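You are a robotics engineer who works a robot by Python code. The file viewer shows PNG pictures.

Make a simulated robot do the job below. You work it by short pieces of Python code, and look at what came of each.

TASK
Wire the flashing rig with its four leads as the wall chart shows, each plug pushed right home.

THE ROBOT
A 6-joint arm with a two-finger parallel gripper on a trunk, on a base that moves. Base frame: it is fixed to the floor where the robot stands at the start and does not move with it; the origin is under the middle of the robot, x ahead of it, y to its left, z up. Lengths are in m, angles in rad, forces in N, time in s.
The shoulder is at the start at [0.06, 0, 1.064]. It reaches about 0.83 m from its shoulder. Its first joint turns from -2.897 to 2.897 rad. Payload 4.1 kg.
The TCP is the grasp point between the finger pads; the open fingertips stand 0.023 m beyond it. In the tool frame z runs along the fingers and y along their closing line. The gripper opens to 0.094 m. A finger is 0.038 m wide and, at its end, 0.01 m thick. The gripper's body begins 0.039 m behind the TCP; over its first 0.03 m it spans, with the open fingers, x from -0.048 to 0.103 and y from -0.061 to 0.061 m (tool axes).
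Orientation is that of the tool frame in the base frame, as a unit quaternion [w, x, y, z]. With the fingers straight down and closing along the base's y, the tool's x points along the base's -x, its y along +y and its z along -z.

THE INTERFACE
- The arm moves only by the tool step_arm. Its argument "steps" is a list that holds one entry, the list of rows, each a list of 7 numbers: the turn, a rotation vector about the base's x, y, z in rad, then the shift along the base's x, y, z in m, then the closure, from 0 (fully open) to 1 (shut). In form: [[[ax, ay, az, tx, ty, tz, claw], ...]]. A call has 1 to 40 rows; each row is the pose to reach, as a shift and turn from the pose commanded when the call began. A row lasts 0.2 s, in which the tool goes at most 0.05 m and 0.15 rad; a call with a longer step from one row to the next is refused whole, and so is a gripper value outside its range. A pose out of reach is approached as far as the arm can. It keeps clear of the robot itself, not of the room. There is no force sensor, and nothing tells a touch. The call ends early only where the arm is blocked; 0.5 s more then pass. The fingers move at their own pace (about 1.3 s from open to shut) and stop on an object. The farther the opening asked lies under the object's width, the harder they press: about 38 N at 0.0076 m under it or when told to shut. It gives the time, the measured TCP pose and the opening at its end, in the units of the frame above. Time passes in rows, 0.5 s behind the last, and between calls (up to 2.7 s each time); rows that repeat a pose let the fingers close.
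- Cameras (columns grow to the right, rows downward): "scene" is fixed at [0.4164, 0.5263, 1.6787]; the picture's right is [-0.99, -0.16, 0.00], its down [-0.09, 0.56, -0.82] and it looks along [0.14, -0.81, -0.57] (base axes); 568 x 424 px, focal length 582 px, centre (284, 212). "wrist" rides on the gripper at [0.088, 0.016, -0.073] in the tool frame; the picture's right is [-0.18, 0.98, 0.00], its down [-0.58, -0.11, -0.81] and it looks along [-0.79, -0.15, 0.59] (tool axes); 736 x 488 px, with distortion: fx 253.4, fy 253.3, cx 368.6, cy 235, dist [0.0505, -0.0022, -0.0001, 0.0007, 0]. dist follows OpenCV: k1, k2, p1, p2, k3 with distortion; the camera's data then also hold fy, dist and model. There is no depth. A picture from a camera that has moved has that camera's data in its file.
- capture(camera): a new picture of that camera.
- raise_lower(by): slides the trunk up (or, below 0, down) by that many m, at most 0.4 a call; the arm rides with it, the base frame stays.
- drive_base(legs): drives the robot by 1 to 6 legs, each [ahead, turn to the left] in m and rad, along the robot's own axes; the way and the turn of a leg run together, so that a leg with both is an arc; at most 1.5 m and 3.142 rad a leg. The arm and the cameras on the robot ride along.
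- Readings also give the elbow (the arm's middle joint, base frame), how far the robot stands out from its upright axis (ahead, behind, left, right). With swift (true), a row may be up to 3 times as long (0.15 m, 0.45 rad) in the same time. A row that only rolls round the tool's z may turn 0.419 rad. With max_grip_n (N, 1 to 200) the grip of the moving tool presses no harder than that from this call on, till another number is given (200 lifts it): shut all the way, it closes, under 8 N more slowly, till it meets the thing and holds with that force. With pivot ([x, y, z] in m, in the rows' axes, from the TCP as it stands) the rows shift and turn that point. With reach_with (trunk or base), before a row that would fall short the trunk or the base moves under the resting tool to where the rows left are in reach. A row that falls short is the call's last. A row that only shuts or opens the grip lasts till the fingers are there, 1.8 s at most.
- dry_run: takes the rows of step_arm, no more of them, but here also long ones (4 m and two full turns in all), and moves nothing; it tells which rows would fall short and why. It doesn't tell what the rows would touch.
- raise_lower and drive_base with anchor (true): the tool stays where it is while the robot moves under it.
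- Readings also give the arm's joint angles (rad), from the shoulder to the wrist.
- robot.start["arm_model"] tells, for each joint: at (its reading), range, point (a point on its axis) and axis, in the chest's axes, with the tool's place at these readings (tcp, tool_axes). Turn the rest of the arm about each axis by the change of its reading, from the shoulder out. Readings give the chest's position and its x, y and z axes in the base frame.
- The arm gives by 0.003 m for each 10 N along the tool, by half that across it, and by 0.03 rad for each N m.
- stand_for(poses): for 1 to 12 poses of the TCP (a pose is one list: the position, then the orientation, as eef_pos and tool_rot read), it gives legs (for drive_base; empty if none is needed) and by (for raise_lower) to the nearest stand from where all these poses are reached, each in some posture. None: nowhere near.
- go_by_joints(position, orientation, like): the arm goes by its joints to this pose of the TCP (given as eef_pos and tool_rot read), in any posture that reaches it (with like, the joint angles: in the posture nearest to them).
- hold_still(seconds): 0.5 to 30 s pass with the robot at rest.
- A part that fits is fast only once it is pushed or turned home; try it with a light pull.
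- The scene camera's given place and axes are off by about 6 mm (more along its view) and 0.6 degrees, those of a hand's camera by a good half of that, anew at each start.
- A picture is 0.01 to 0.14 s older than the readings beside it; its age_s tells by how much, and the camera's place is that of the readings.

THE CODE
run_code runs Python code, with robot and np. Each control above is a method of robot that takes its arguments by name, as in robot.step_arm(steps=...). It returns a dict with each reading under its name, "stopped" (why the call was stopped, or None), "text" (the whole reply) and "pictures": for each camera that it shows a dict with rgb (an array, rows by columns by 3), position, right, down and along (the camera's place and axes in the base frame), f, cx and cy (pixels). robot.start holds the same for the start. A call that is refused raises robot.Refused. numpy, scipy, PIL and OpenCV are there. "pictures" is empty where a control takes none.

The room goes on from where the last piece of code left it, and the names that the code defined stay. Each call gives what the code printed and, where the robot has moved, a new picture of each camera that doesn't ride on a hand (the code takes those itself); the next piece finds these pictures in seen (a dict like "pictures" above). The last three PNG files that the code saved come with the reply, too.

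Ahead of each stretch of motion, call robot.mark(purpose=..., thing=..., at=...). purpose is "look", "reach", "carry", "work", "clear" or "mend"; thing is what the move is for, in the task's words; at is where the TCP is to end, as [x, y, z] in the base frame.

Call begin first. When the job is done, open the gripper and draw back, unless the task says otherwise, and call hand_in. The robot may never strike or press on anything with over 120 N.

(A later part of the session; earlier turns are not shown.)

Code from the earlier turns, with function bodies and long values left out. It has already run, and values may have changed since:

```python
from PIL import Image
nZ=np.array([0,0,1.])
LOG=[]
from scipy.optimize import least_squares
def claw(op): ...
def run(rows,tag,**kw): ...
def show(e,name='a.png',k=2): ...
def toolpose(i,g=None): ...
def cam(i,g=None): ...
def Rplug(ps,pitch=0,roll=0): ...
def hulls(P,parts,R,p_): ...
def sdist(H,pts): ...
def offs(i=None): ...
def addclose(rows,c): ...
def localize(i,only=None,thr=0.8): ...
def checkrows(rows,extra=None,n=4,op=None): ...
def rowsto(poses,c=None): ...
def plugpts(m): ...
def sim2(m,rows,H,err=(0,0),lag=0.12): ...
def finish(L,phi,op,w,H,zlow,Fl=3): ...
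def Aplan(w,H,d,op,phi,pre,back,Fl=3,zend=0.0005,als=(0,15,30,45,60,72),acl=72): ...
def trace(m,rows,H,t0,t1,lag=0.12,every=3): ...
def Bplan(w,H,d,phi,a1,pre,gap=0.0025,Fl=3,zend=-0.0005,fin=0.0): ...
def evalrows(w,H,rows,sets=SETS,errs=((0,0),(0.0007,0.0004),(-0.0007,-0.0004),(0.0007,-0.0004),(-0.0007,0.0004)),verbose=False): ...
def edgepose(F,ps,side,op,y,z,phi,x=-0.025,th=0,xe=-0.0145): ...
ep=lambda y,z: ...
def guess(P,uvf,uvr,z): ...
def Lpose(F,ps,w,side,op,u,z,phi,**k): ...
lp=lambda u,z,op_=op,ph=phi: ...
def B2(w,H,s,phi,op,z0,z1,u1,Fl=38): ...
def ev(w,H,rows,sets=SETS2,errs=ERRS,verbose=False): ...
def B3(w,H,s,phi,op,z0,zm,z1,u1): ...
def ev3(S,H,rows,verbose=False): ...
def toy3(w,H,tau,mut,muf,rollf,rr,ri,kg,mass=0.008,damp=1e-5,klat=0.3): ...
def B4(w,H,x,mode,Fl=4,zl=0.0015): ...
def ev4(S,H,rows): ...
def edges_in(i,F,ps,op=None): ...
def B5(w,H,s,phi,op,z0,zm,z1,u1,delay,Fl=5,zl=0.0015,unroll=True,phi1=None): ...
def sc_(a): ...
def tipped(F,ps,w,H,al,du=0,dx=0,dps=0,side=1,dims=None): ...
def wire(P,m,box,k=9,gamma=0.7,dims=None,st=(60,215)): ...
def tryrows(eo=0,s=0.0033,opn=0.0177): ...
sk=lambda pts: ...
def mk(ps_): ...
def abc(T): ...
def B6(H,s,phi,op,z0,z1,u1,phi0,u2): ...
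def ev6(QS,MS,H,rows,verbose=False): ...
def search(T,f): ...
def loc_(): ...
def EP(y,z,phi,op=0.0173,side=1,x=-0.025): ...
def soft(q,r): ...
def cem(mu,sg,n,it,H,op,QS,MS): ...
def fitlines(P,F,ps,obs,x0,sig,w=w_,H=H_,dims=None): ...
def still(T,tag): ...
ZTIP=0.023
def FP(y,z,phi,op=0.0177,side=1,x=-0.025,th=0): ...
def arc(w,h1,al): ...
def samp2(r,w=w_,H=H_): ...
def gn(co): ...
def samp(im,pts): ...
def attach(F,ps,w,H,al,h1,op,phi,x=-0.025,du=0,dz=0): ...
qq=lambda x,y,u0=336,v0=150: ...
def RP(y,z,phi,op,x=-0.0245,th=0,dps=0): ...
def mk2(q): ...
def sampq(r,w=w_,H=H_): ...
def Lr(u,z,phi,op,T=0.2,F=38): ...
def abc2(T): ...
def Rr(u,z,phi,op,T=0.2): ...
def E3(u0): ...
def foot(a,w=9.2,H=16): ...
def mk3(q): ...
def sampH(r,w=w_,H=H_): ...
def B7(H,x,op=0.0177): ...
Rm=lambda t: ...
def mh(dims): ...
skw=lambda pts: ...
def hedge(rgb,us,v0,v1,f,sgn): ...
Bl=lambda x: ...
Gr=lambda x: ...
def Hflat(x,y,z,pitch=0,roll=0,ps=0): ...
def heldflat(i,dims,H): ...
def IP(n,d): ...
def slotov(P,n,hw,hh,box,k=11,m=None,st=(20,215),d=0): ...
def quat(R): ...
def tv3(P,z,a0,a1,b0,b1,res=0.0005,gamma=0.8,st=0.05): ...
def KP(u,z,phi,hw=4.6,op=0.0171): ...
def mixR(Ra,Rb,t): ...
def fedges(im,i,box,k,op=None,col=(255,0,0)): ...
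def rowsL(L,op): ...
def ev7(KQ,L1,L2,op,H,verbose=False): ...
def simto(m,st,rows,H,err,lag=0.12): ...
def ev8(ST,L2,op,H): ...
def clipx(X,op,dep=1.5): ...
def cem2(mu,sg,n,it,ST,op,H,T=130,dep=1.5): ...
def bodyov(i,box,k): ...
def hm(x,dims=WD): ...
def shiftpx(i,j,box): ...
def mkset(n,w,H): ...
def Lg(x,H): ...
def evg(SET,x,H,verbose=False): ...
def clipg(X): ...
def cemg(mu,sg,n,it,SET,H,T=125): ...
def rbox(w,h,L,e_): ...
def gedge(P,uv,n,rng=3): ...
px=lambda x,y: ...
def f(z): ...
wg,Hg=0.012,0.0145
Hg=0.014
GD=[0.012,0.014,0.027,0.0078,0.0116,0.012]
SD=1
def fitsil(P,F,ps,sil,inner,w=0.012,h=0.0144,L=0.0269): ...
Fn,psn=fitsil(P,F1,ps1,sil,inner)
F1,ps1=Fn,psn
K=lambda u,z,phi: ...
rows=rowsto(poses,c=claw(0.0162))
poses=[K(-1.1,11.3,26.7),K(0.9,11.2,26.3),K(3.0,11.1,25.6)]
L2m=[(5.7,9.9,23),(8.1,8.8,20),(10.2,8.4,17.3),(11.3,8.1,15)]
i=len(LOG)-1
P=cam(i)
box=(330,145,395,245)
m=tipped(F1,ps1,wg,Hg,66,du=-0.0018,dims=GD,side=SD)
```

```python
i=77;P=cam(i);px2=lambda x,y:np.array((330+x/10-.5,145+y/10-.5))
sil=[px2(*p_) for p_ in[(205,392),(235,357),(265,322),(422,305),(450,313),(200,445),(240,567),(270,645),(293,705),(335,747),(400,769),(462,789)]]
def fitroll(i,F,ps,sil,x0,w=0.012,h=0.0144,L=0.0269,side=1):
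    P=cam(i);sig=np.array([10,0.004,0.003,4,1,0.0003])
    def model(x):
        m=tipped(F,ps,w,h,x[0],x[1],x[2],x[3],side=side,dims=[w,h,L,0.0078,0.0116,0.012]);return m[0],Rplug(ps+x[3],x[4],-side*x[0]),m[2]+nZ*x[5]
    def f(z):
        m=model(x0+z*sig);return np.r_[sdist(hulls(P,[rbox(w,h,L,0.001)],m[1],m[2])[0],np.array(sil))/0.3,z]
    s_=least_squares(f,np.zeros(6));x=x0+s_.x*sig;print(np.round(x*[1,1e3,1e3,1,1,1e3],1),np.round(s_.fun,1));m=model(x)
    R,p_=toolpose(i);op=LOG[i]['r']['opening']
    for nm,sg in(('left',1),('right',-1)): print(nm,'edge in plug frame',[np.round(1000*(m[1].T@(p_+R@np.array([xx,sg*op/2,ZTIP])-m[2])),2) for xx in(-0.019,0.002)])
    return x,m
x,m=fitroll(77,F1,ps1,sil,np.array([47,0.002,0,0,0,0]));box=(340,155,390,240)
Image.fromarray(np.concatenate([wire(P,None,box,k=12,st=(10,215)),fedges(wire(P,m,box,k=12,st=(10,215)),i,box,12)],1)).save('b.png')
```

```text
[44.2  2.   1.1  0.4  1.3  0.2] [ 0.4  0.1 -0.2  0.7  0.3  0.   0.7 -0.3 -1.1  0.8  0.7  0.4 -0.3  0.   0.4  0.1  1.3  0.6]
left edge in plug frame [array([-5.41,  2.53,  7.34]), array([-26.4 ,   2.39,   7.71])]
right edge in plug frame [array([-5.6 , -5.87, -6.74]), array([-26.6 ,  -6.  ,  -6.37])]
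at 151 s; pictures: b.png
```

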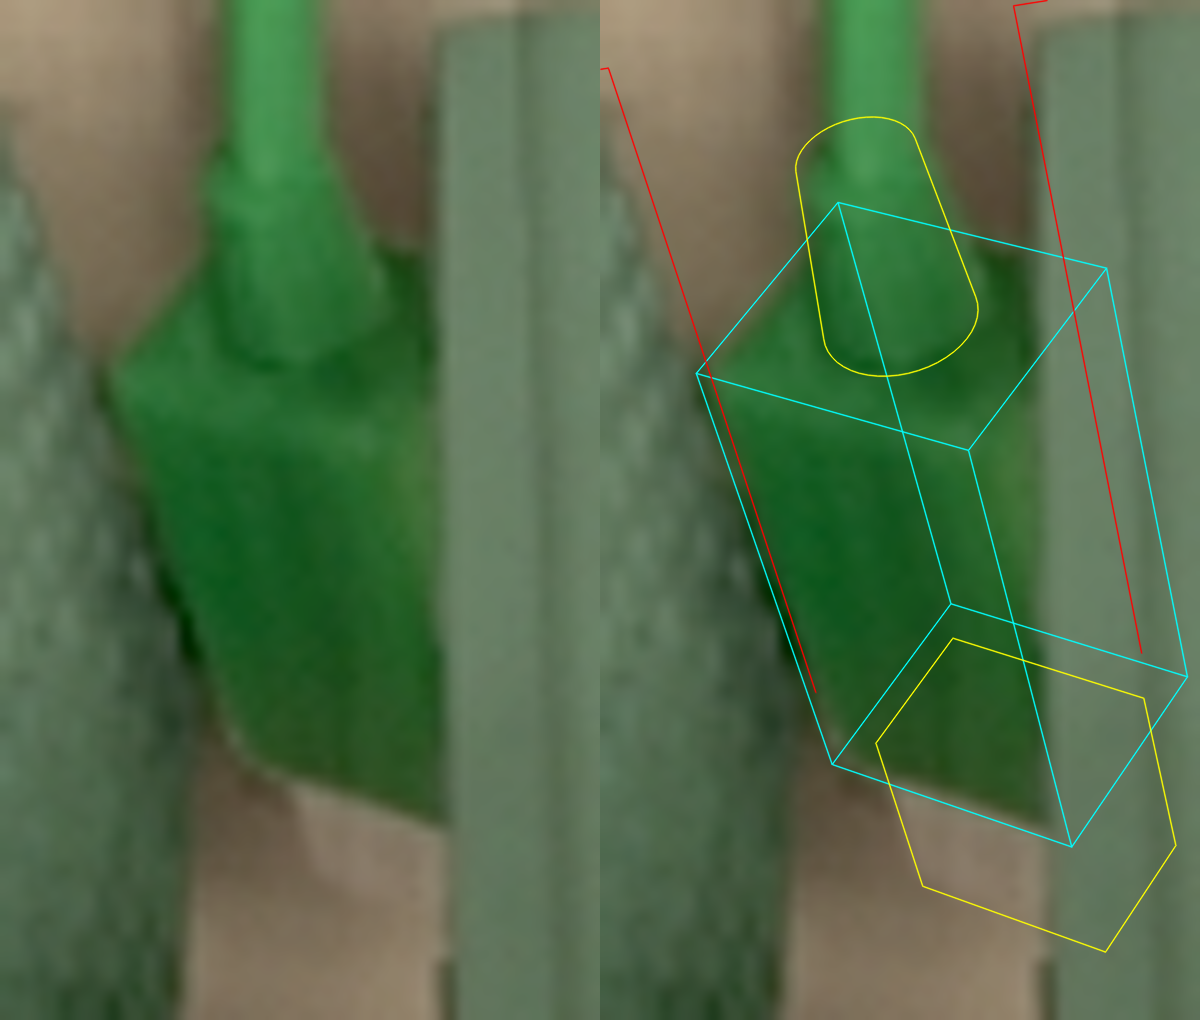

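```python
Rp=Rplug(ps1);F1=F1+Rp[:,1]*x[1]+Rp[:,0]*x[2]
poses=[K(6,9.6,19),K(3.2,10.8,23),K(0.6,11.3,26)]
rows=rowsto(poses);rows=addclose(rows,claw(0.0168));rows=addclose(rows,claw(0.0168));rows=addclose(rows,claw(0.0168))
robot.mark(purpose='mend',thing='green lead, second plug: roll it flat',at=[float(v) for v in K(11,8,14.5)[0]])
e=run(rows,'g2 back');i=len(LOG)-1;localize(i);edges_in(i,F1,ps1)
P=cam(i);box=(330,145,395,240);m=tipped(F1,ps1,wg,Hg,20,dims=GD,side=SD)
Image.fromarray(np.concatenate([wire(P,None,box,k=10,st=(10,215)),fedges(wire(P,m,box,k=10,st=(10,215)),i,box,10)],1)).save('b.png')
```

```text
78 g2 back rows 6 t 152.9 stopped None cmd [ 0.6697 -0.5397  0.8297] err mm [-0.8 -1.8  2.8] rot mrad [ 6.  -5.1 -0.2] open 0.0167 trunk [-0.492, 0.098]
loc 78 specks 8 ['dkMINUS', 'dkPLUS'] corr [-0.6  0.1  1.1 -0.3  1.1 -0. ] med px 0.13
left [array([-5.75,  7.5 , 14.38]), array([-27.75,   7.43,  14.33])]
right [array([-5.69, -7.5 ,  7.04]), array([-27.69,  -7.57,   6.99])]
at 153 s; pictures: scene, b.png
```

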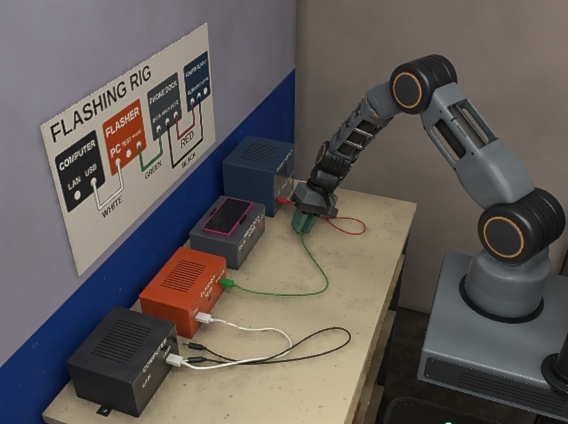

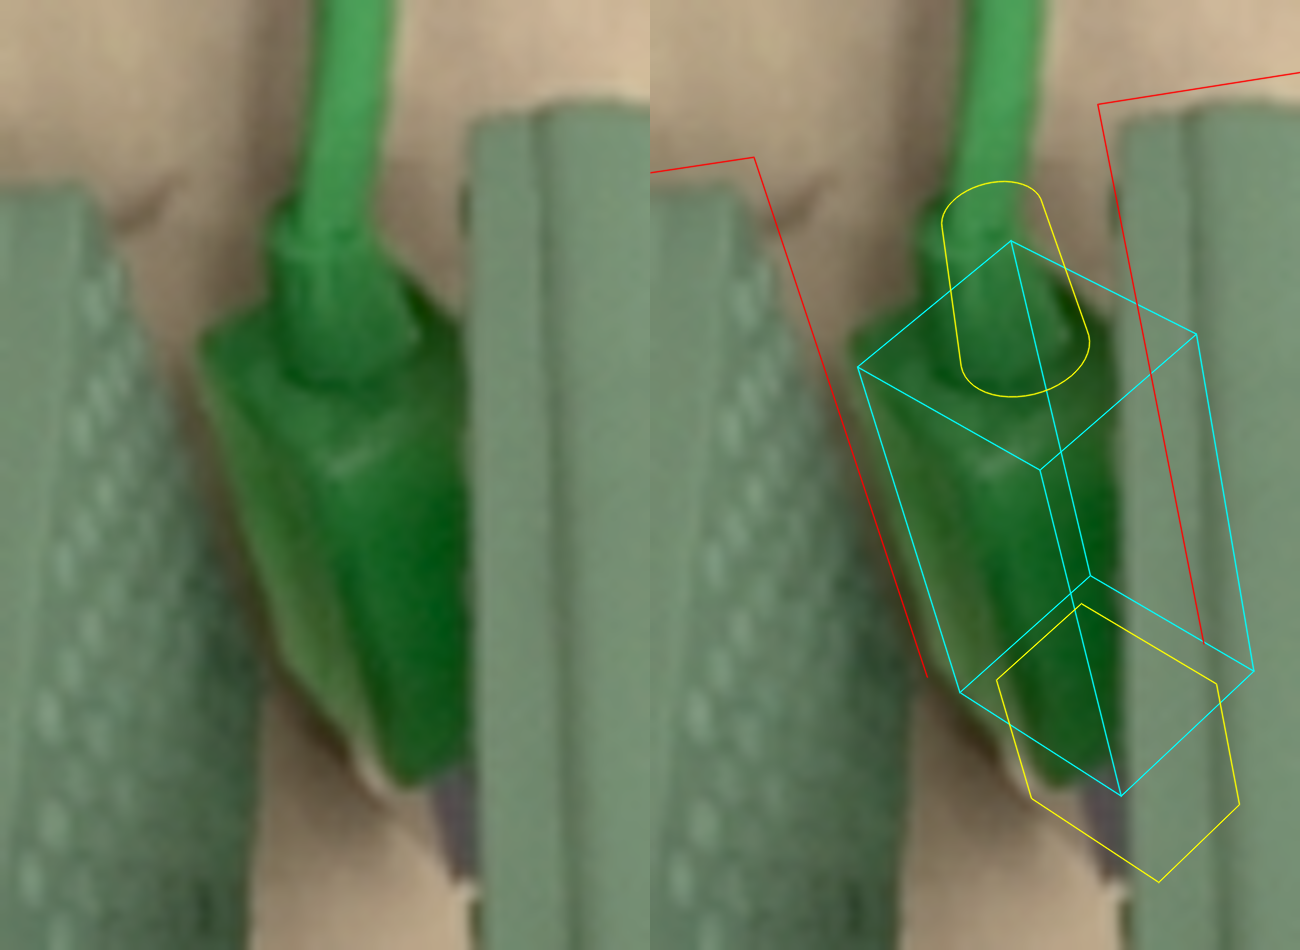

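```python
sil=[px2(*p_) for p_ in[(215,327),(245,314),(265,305),(405,270),(430,295),(455,318),(207,385),(240,510),(282,655),(310,695),(345,735),(425,781),(460,764)]]
x,m=fitroll(78,F1,ps1,sil,np.array([6,0,0,0,0,0]));box=(340,155,390,240)
Image.fromarray(np.concatenate([wire(P,None,box,k=12,st=(10,215)),fedges(wire(P,m,box,k=12,st=(10,215)),i,box,12)],1)).save('b.png')
```

```text
[ 7.4 -0.4 -0.4 -2.2 -0.   0.1] [ 0.6 -0.3 -0.8  1.   0.3  0.   0.8  0.8 -0.5 -0.1  0.3 -0.4  0.7  0.1 -0.1 -0.1 -0.6 -0.   0.4]
left edge in plug frame [array([-5.63,  5.79,  7.16]), array([-26.61,   4.92,   7.  ])]
right edge in plug frame [array([-4.98, -8.13, -2.05]), array([-25.96,  -9.  ,  -2.21])]
at 153 s; pictures: b.png
```

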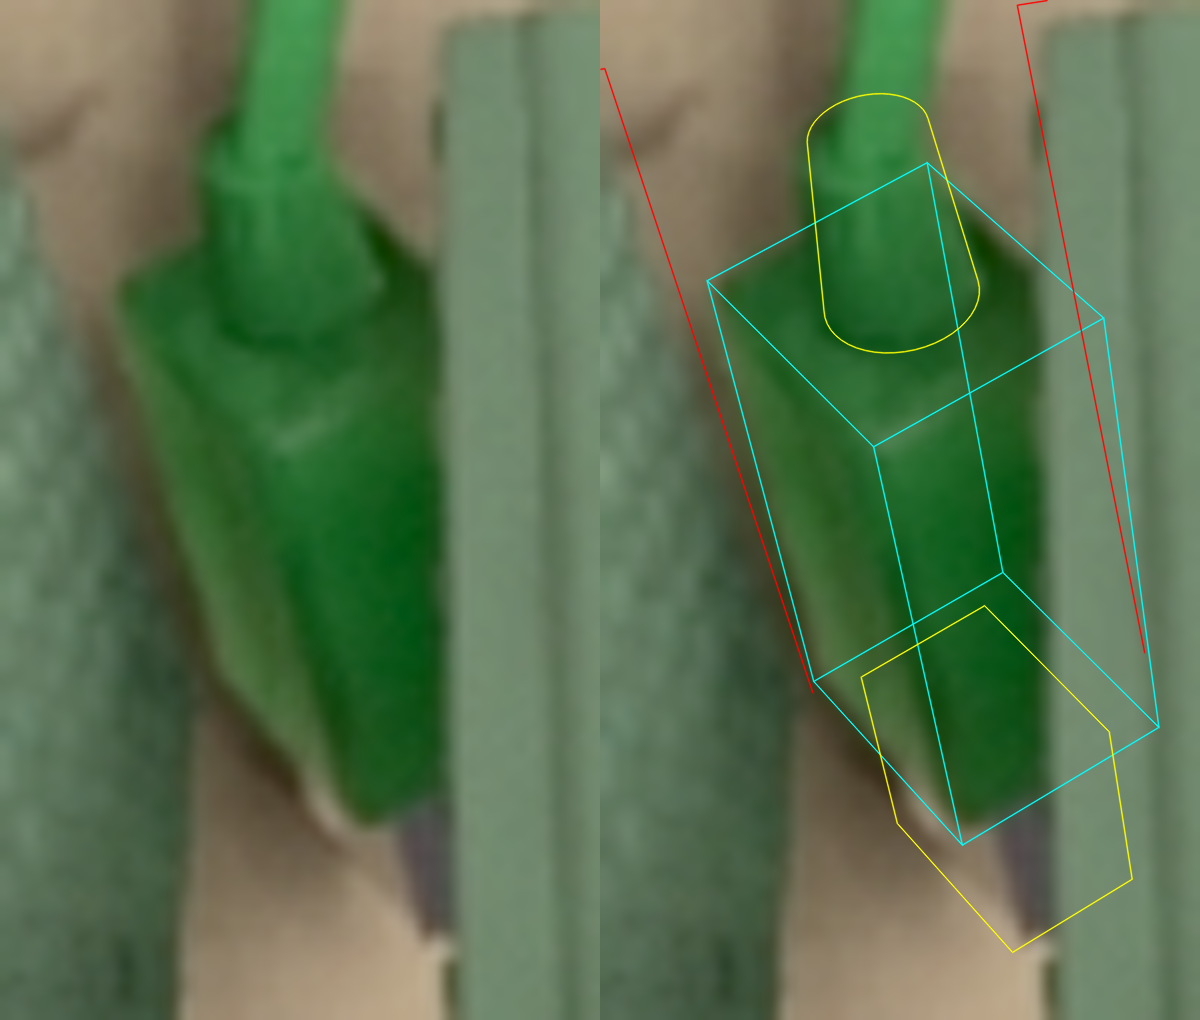

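```python
Rp=Rplug(ps1);F1=F1+Rp[:,1]*x[1]+Rp[:,0]*x[2];ps1+=x[3]
K=lambda u,z,phi:FP(6.0+u,z,phi,op=0.0166,side=SD)
poses=[K(-1.0,14,26.5),K(-2,17.5,27),K(-5.3,17.8,27),K(-5.8,16.3,27),K(-5.8,14.5,27),K(-5.8,12.7,27),K(-5.8,11.6,27),K(-4.9,11.4,27),K(-3.6,11.3,27)]
rows=rowsto(poses);checkrows(rows,op=0.0166)
e=run(rows,'g2 top2');i=len(LOG)-1;localize(i);edges_in(i,F1,ps1)
P=cam(i);box=(330,145,395,240);m=tipped(F1,ps1,wg,0.0143,2,dims=[0.012,0.0143,0.0269,0.0078,0.0116,0.012],side=SD)
Image.fromarray(np.concatenate([wire(P,None,box,k=10,st=(10,215)),fedges(wire(P,m,box,k=10,st=(10,215)),i,box,10)],1)).save('b.png')
```

```text
clearance mm [(('fingers', 'bench'), -0.3), (('rail', 'bench'), 37.2), (('rail', 'dock'), 52.9), (('rail', 'ps'), 57.5)]
79 g2 top2 rows 9 t 155.0 stopped None cmd [ 0.6661 -0.5418  0.8293] err mm [-2.6 -1.6  1.7] rot mrad [ 0.6 -7.  -3.7] open 0.0164 trunk [-0.492, 0.098]
loc 79 specks 9 ['dkMINUS', 'dkPLUS'] corr [-0.1 -0.4  0.9 -0.   0.2  0.8] med px 0.11
left [array([-5.46,  1.56, 14.77]), array([-27.46,   1.55,  14.64])]
right [array([ -5.42, -13.05,   7.32]), array([-27.42, -13.05,   7.18])]
at 155 s; pictures: scene, b.png
```

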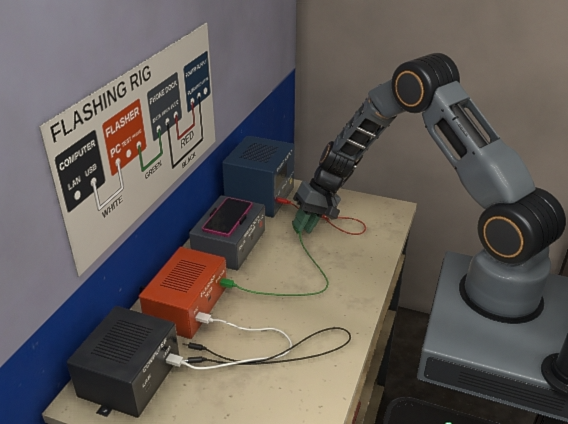

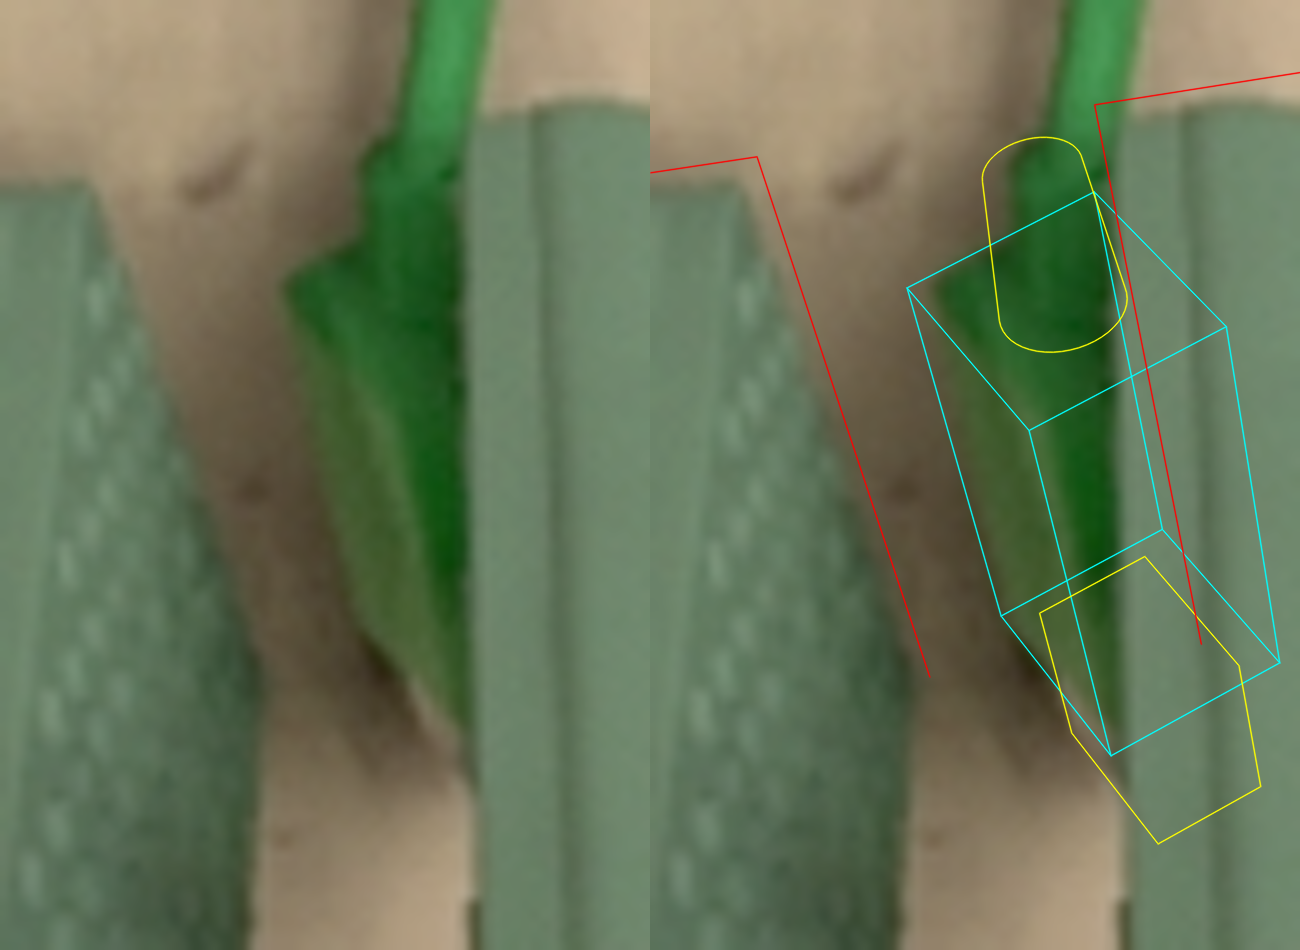

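```python
sil=[px2(*p_) for p_ in[(297,272),(325,257),(352,243),(290,320),(322,455),(355,598),(385,650),(420,695),(455,738)]]
x,m=fitroll(79,F1,ps1,sil,np.array([1,0.0005,0,-2,0,0]));box=(345,150,390,235)
Image.fromarray(np.concatenate([wire(P,None,box,k=12,st=(10,215)),fedges(wire(P,m,box,k=12,st=(10,215)),i,box,12)],1)).save('b.png')
```

```text
[ 0.5  0.2  0.  -2.2  0.2  0. ] [-0.6  0.1  0.7  0.1 -0.3 -0.4  0.6  0.1 -0.  -0.1 -0.1  0.  -0.   0.2  0.1]
left edge in plug frame [array([-5.5 ,  0.99,  7.53]), array([-26.49,   0.19,   7.45])]
right edge in plug frame [array([ -4.92, -13.55,  -0.05]), array([-25.91, -14.35,  -0.12])]
at 155 s; pictures: b.png
```

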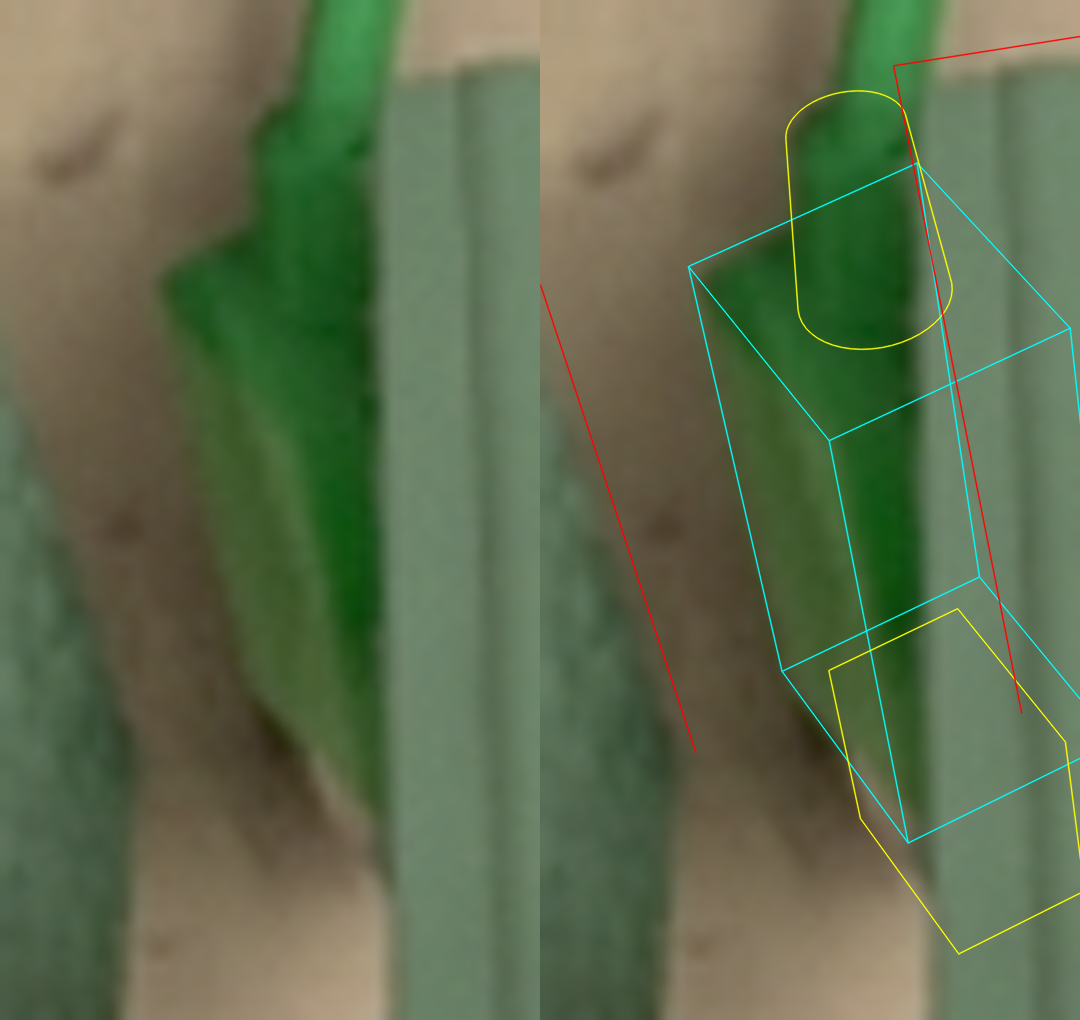

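```python
F1=F1+Rplug(ps1)[:,1]*0.0006
L2m=[(-2.2,11.3,26.8),(-0.1,11.3,26.5),(2.4,11.2,26),(5.0,10.4,24),(7.4,9.3,21),(9.6,8.5,17.7),(10.8,8.1,15)]
e=run(rowsto([K(*l) for l in L2m]),'g2 tip3');i=len(LOG)-1;localize(i);edges_in(i,F1,ps1)
P=cam(i);box=(330,145,395,245);m=tipped(F1,ps1,wg,Hg,66,du=-0.0018,dims=GD,side=SD)
Image.fromarray(np.concatenate([wire(P,None,box,k=10,st=(10,215)),fedges(wire(P,m,box,k=10,st=(10,215)),i,box,10)],1)).save('b.png')
```

```text
80 g2 tip3 rows 7 t 156.7 stopped None cmd [ 0.68   -0.529   0.8294] err mm [ 0.1 -2.6 -0.1] rot mrad [ 1.8 -4.5 -0.3] open 0.0166 trunk [-0.492, 0.098]
loc 80 specks 8 ['dkPLUS'] corr [-0.6  0.1  0.5 -0.7  1.  -0.1] med px 0.19
left [array([-4.75, 17.69,  8.72]), array([-26.75,  17.61,   8.62])]
right [array([-4.68,  1.65,  4.44]), array([-26.68,   1.57,   4.35])]
at 157 s; pictures: scene, b.png
```

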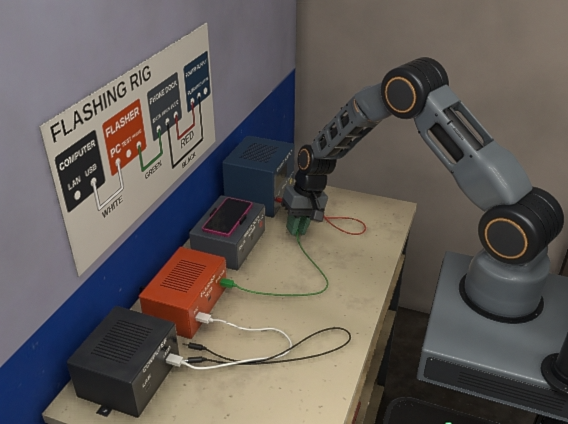

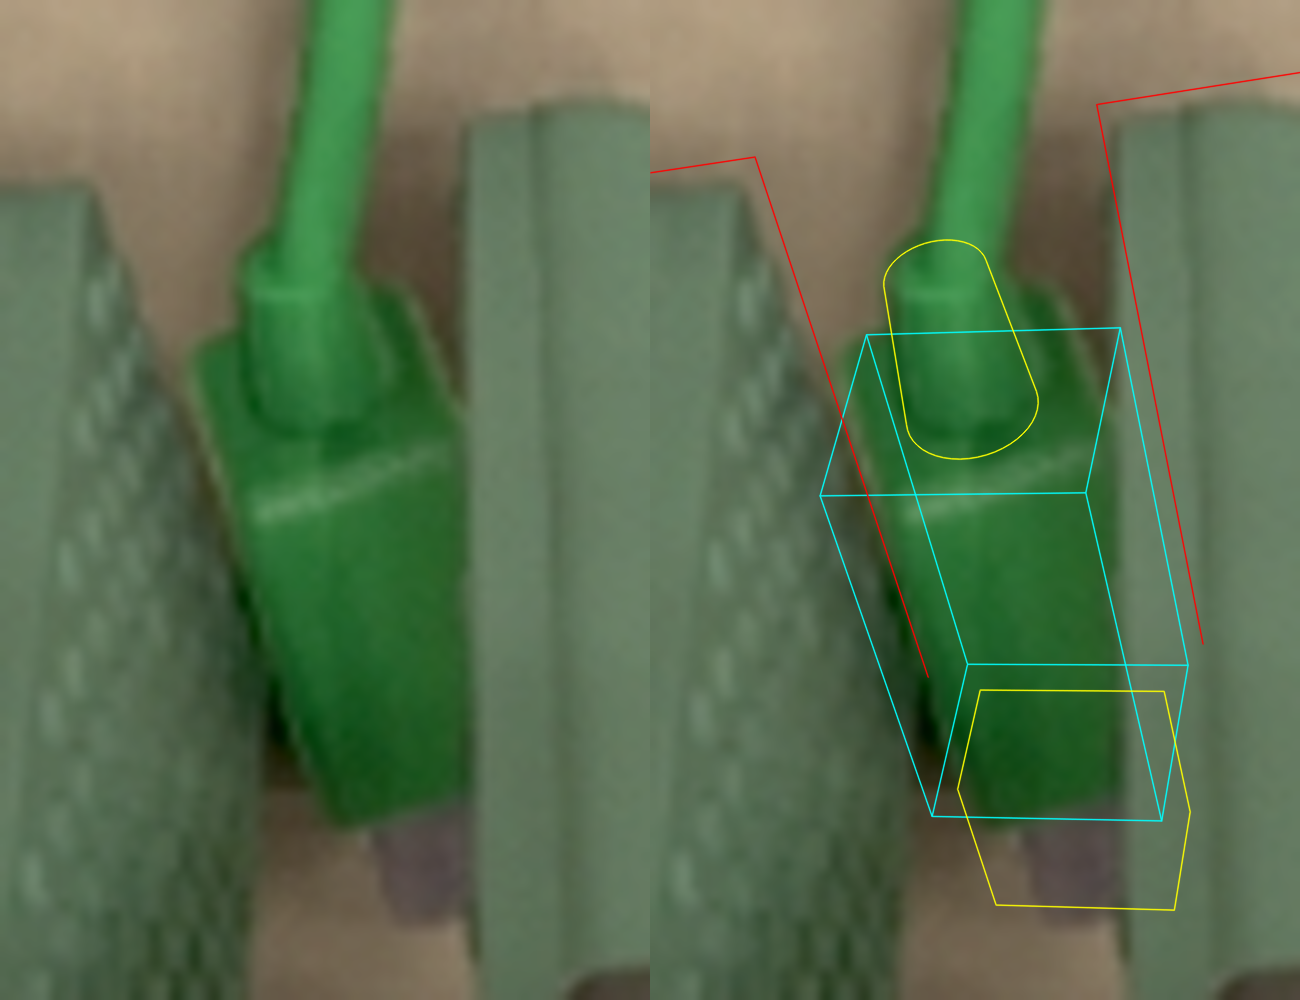

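```python
sil=[px2(*p_) for p_ in[(207,348),(232,336),(385,287),(420,315),(440,362),(460,405),(198,400),(235,545),(280,680),(325,800),(370,825),(420,812),(460,800)]]
box=(340,160,390,245);ims=[wire(P,None,box,k=11,st=(10,215))]
for x0 in([0,0.007,0,0,0,0],[90,-0.005,0,0,0,0]):
    x,m=fitroll(80,F1,ps1,sil,np.array(x0,float),h=0.0142);ims.append(fedges(wire(P,m,box,k=11,st=(10,215)),80,box,11))
Image.fromarray(np.concatenate(ims,1)).save('b.png')
```

```text
[-2.2  8.4 -0.7 -0.8 -0.5  0.8] [-1.1 -0.1  1.8  1.1  2.3  3.9  2.8  3.4  2.1 -0.7  0.7  1.   0.7 -0.2  0.4 -0.2 -0.2 -0.5  2.6]
left edge in plug frame [array([-4.21,  9.52,  0.68]), array([-25.21,   9.16,   0.42])]
right edge in plug frame [array([-3.89, -6.67, -2.98]), array([-24.89,  -7.03,  -3.23])]
[87.8 -3.3  1.1  2.6  6.3  0.9] [ 2.6  3.8  3.1 -3.2 -2.3 -0.9 -4.4 -2.6 -0.1  0.5  3.   4.   4.3 -0.2  0.4  0.4  0.6  6.3  3.1]
left edge in plug frame [array([-5.25, -1.78,  8.46]), array([-26.11,  -3.96,   9.42])]
right edge in plug frame [array([-6.36,  1.76, -7.72]), array([-27.23,  -0.41,  -6.76])]
at 157 s; pictures: b.png
```

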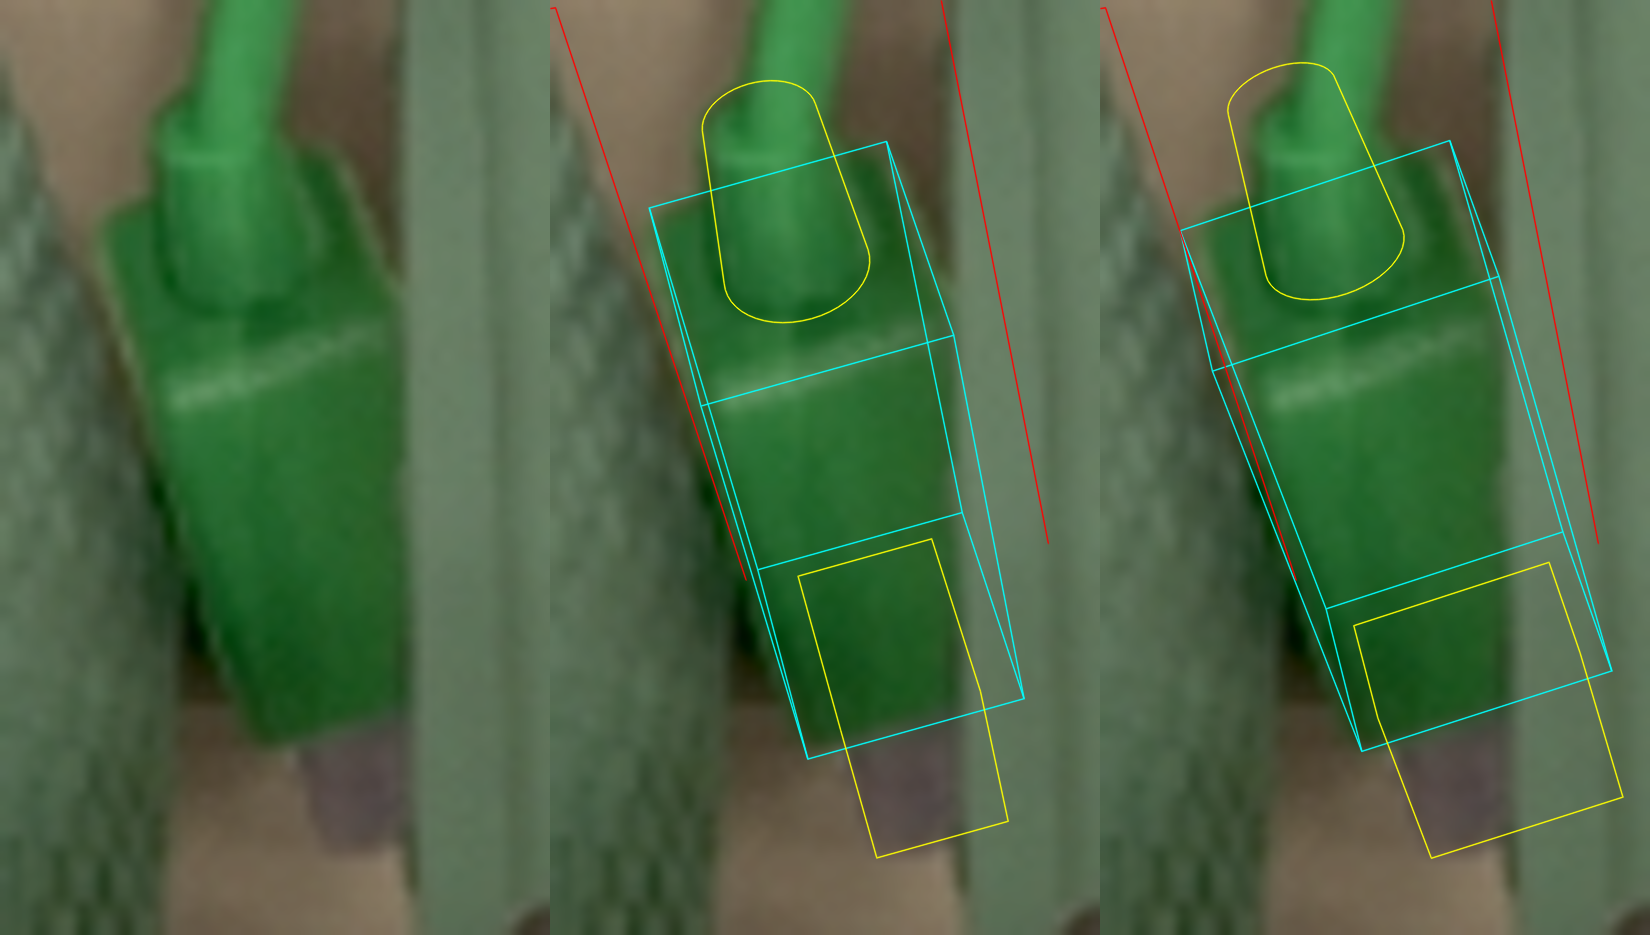

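```python
Rp=Rplug(ps1);Fold,psold=F1.copy(),ps1
a_=K(10.5,13,16);b_=K(8.5,18.5,21)
F1=F1+Rp[:,1]*0.008+Rp[:,0]*(-0.0003);ps1-=2
K=lambda u,z,phi:FP(6.0+u,z,phi,op=0.017,side=SD)
poses=[a_,b_,K(-3,20,25.5),K(-5,19,27)]
rows=rowsto(poses,c=claw(0.0172));checkrows(rows,op=0.017)
e=run(rows,'g2 lift');i=len(LOG)-1;localize(i);edges_in(i,F1,ps1)
P=cam(i);box=(330,135,395,235);GDv=[0.012,0.0143,0.0269,0.0078,0.0116,0.012];m=tipped(F1,ps1,wg,0.0143,0,dims=GDv,side=SD)
Image.fromarray(np.concatenate([wire(P,None,box,k=10,st=(10,215)),fedges(wire(P,m,box,k=10,st=(10,215)),i,box,10)],1)).save('b.png');show(e)
```

```text
clearance mm [(('fingers', 'bench'), 6.1), (('rail', 'dock'), 28.8), (('block', 'ps'), 42.2), (('rail', 'bench'), 44.8)]
81 g2 lift rows 4 t 157.9 stopped None cmd [ 0.6713 -0.5358  0.8369] err mm [-1.  -2.3  0.7] rot mrad [ 1.4 -3.9 -3.1] open 0.0166 trunk [-0.492, 0.098]
loc 81 specks 8 ['dkMINUS', 'dkPLUS'] corr [ 0.9 -0.3  0.1 -0.5  1.2  0.4] med px 0.1
left [array([-5.24,  0.9 , 19.87]), array([-27.24,   0.9 ,  19.8 ])]
right [array([ -5.22, -13.9 ,  12.34]), array([-27.22, -13.9 ,  12.28])]
at 158 s; pictures: scene, b.png, a.png
```

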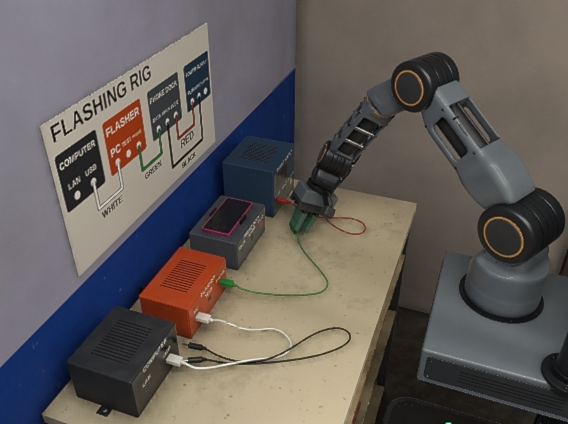

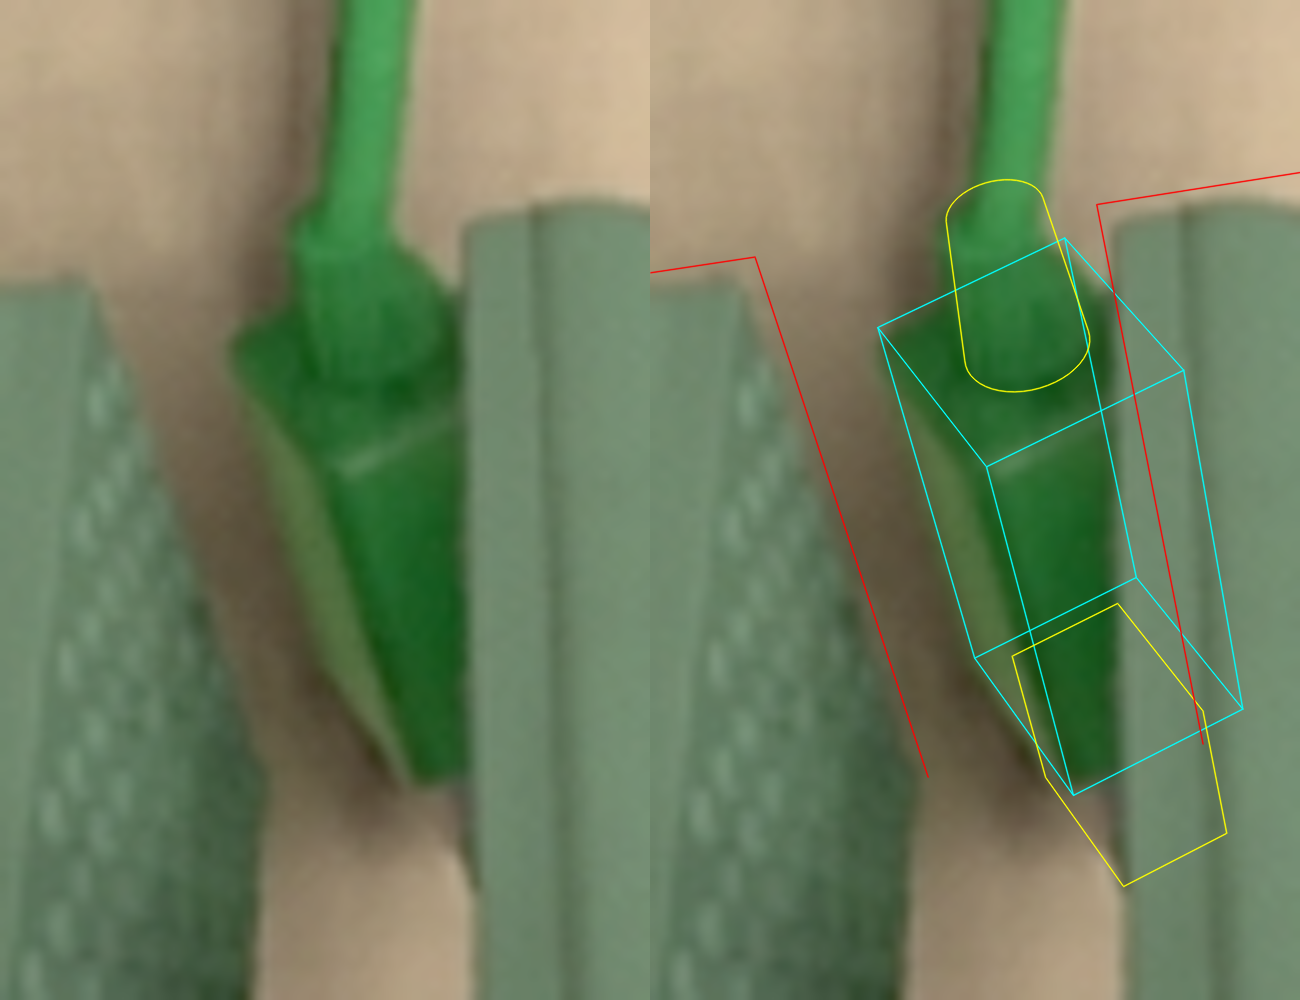

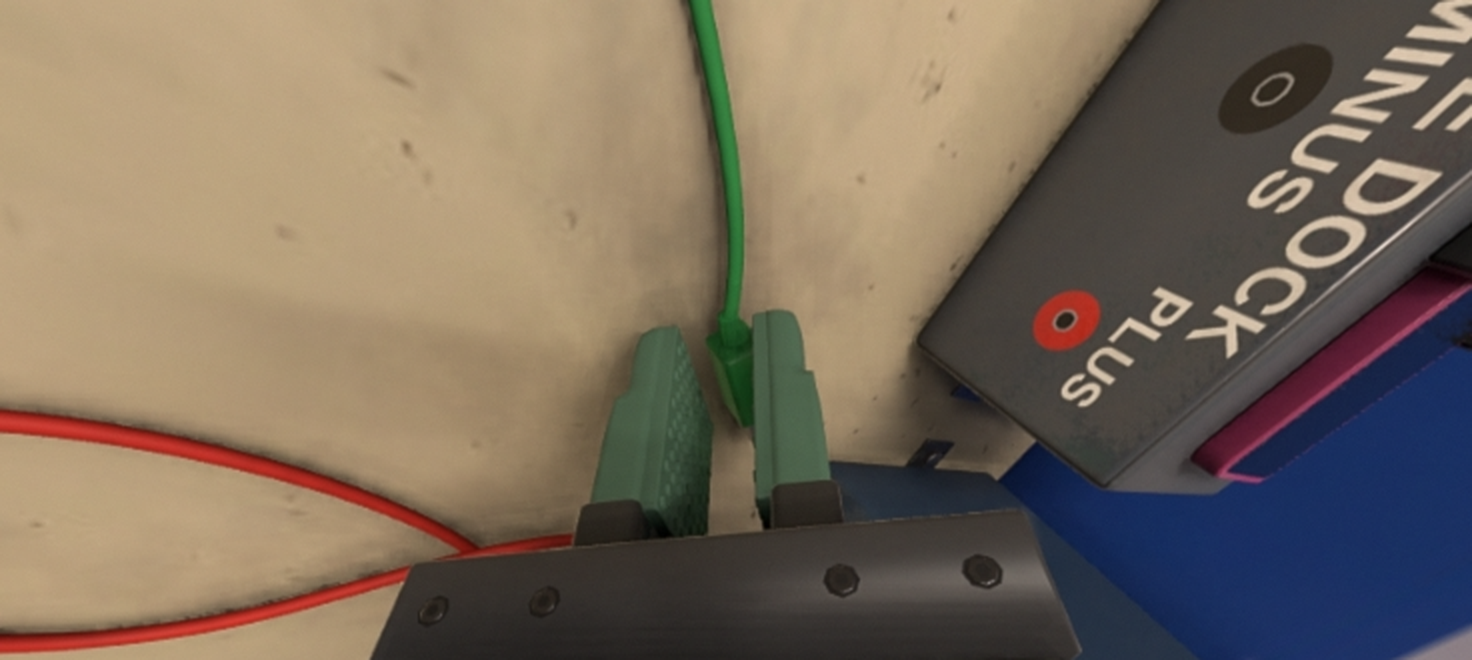

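```python
F1=F1-Rplug(ps1)[:,1]*0.0001;o=offs(81);K=lambda u,z,phi:FP(6.0+u,z,phi,op=0.0167,side=SD)
poses=[K(-5.1,17,27),K(-5.1,14.8,27),K(-5.1,12.8,27),K(-5.1,11.6,27),K(-4.3,11.4,27),K(-3.0,11.3,27)]
e=run(rowsto(poses),'g2 top3');i=len(LOG)-1;localize(i);edges_in(i,F1,ps1)
P=cam(i);box=(330,145,395,240);m=tipped(F1,ps1,wg,0.0143,2,dims=GDv,side=SD)
Image.fromarray(np.concatenate([wire(P,None,box,k=10,st=(10,215)),fedges(wire(P,m,box,k=10,st=(10,215)),i,box,10)],1)).save('b.png')
```

```text
82 g2 top3 rows 6 t 159.4 stopped None cmd [ 0.6723 -0.534   0.8283] err mm [-2.  -3.4  2.9] rot mrad [  0.9 -12.1  -5. ] open 0.0165 trunk [-0.492, 0.098]
loc 82 specks 8 ['dkMINUS', 'dkPLUS'] corr [-0.1 -0.1  0.2 -0.2  0.4  0.3] med px 0.1
left [array([-5.35,  1.96, 14.3 ]), array([-27.35,   1.97,  14.16])]
right [array([ -5.31, -12.72,   6.75]), array([-27.31, -12.7 ,   6.62])]
at 159 s; pictures: scene, b.png
```

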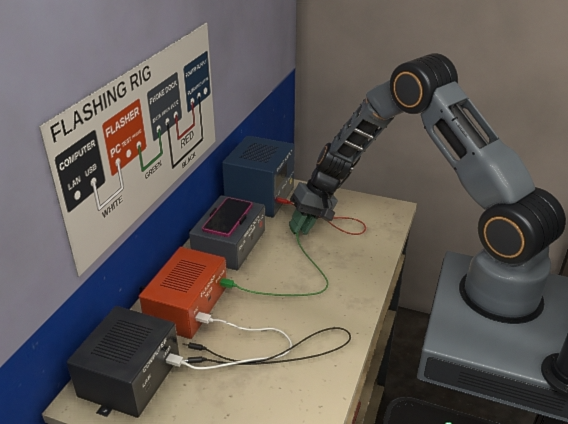

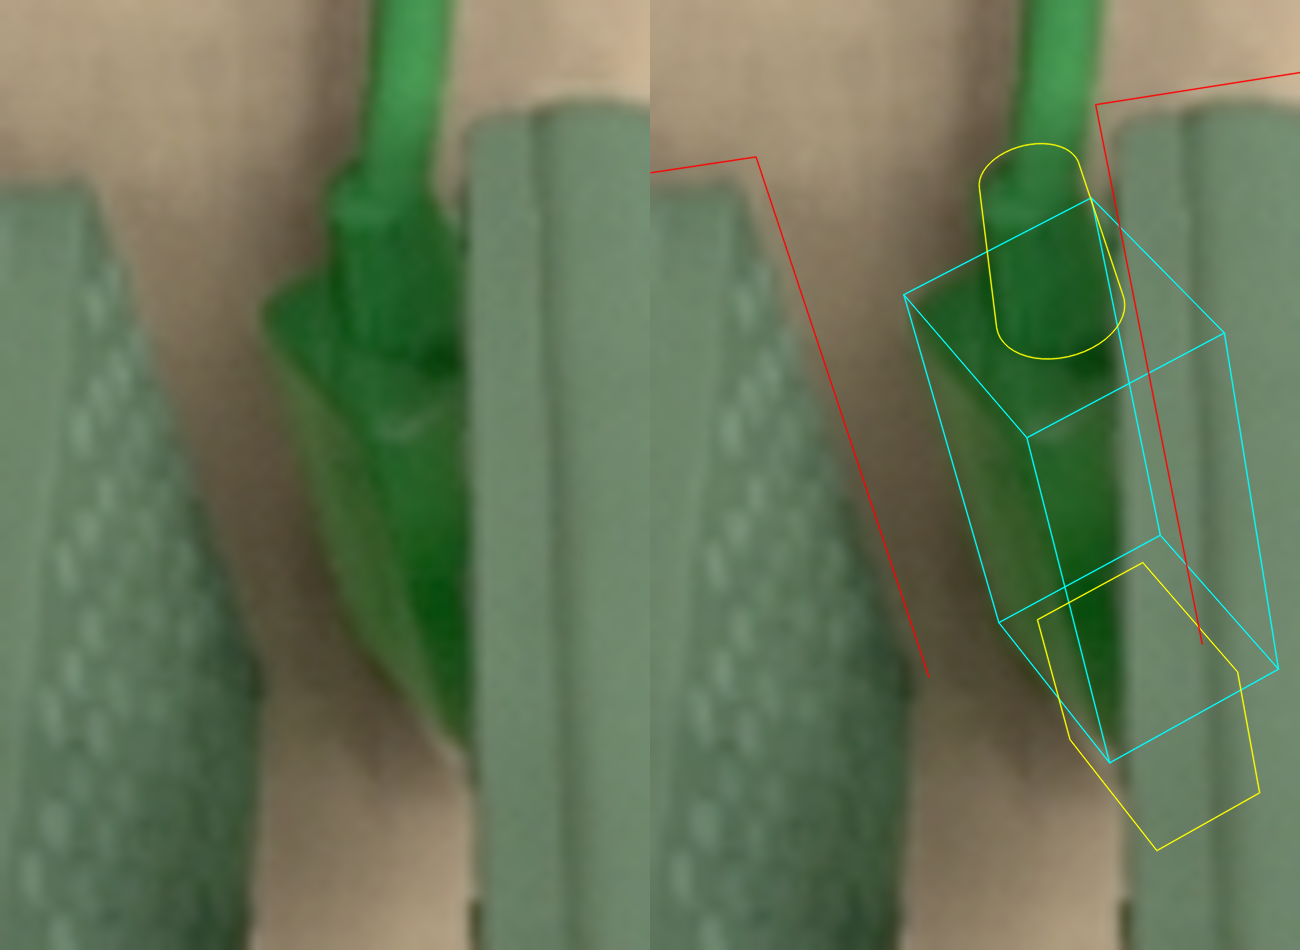

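```python
poses=[K(-1.2,11.3,26.7),K(0.9,11.2,26.3),K(3.0,11.1,25.6)]
e=run(rowsto(poses),'g2 tip4');i=len(LOG)-1;localize(i);edges_in(i,F1,ps1)
P=cam(i);box=(330,145,395,240);m=tipped(F1,ps1,wg,0.0143,32,dims=GDv,side=SD)
Image.fromarray(np.concatenate([wire(P,None,box,k=10,st=(10,215)),fedges(wire(P,m,box,k=10,st=(10,215)),i,box,10)],1)).save('b.png')
```

```text
83 g2 tip4 rows 3 t 160.3 stopped None cmd [ 0.6772 -0.5298  0.8286] err mm [-0.5 -1.4  3.2] rot mrad [ 5.  -8.9 -5.2] open 0.017 trunk [-0.492, 0.098]
loc 83 specks 7 ['dkMINUS', 'dkPLUS'] corr [-0.7 -0.1  0.4 -0.2  0.3  0.8] med px 0.11
left [array([-5.4 ,  9.66, 14.92]), array([-27.4 ,   9.67,  14.88])]
right [array([-5.4 , -5.64,  7.51]), array([-27.4 ,  -5.63,   7.47])]
at 160 s; pictures: scene, b.png
```

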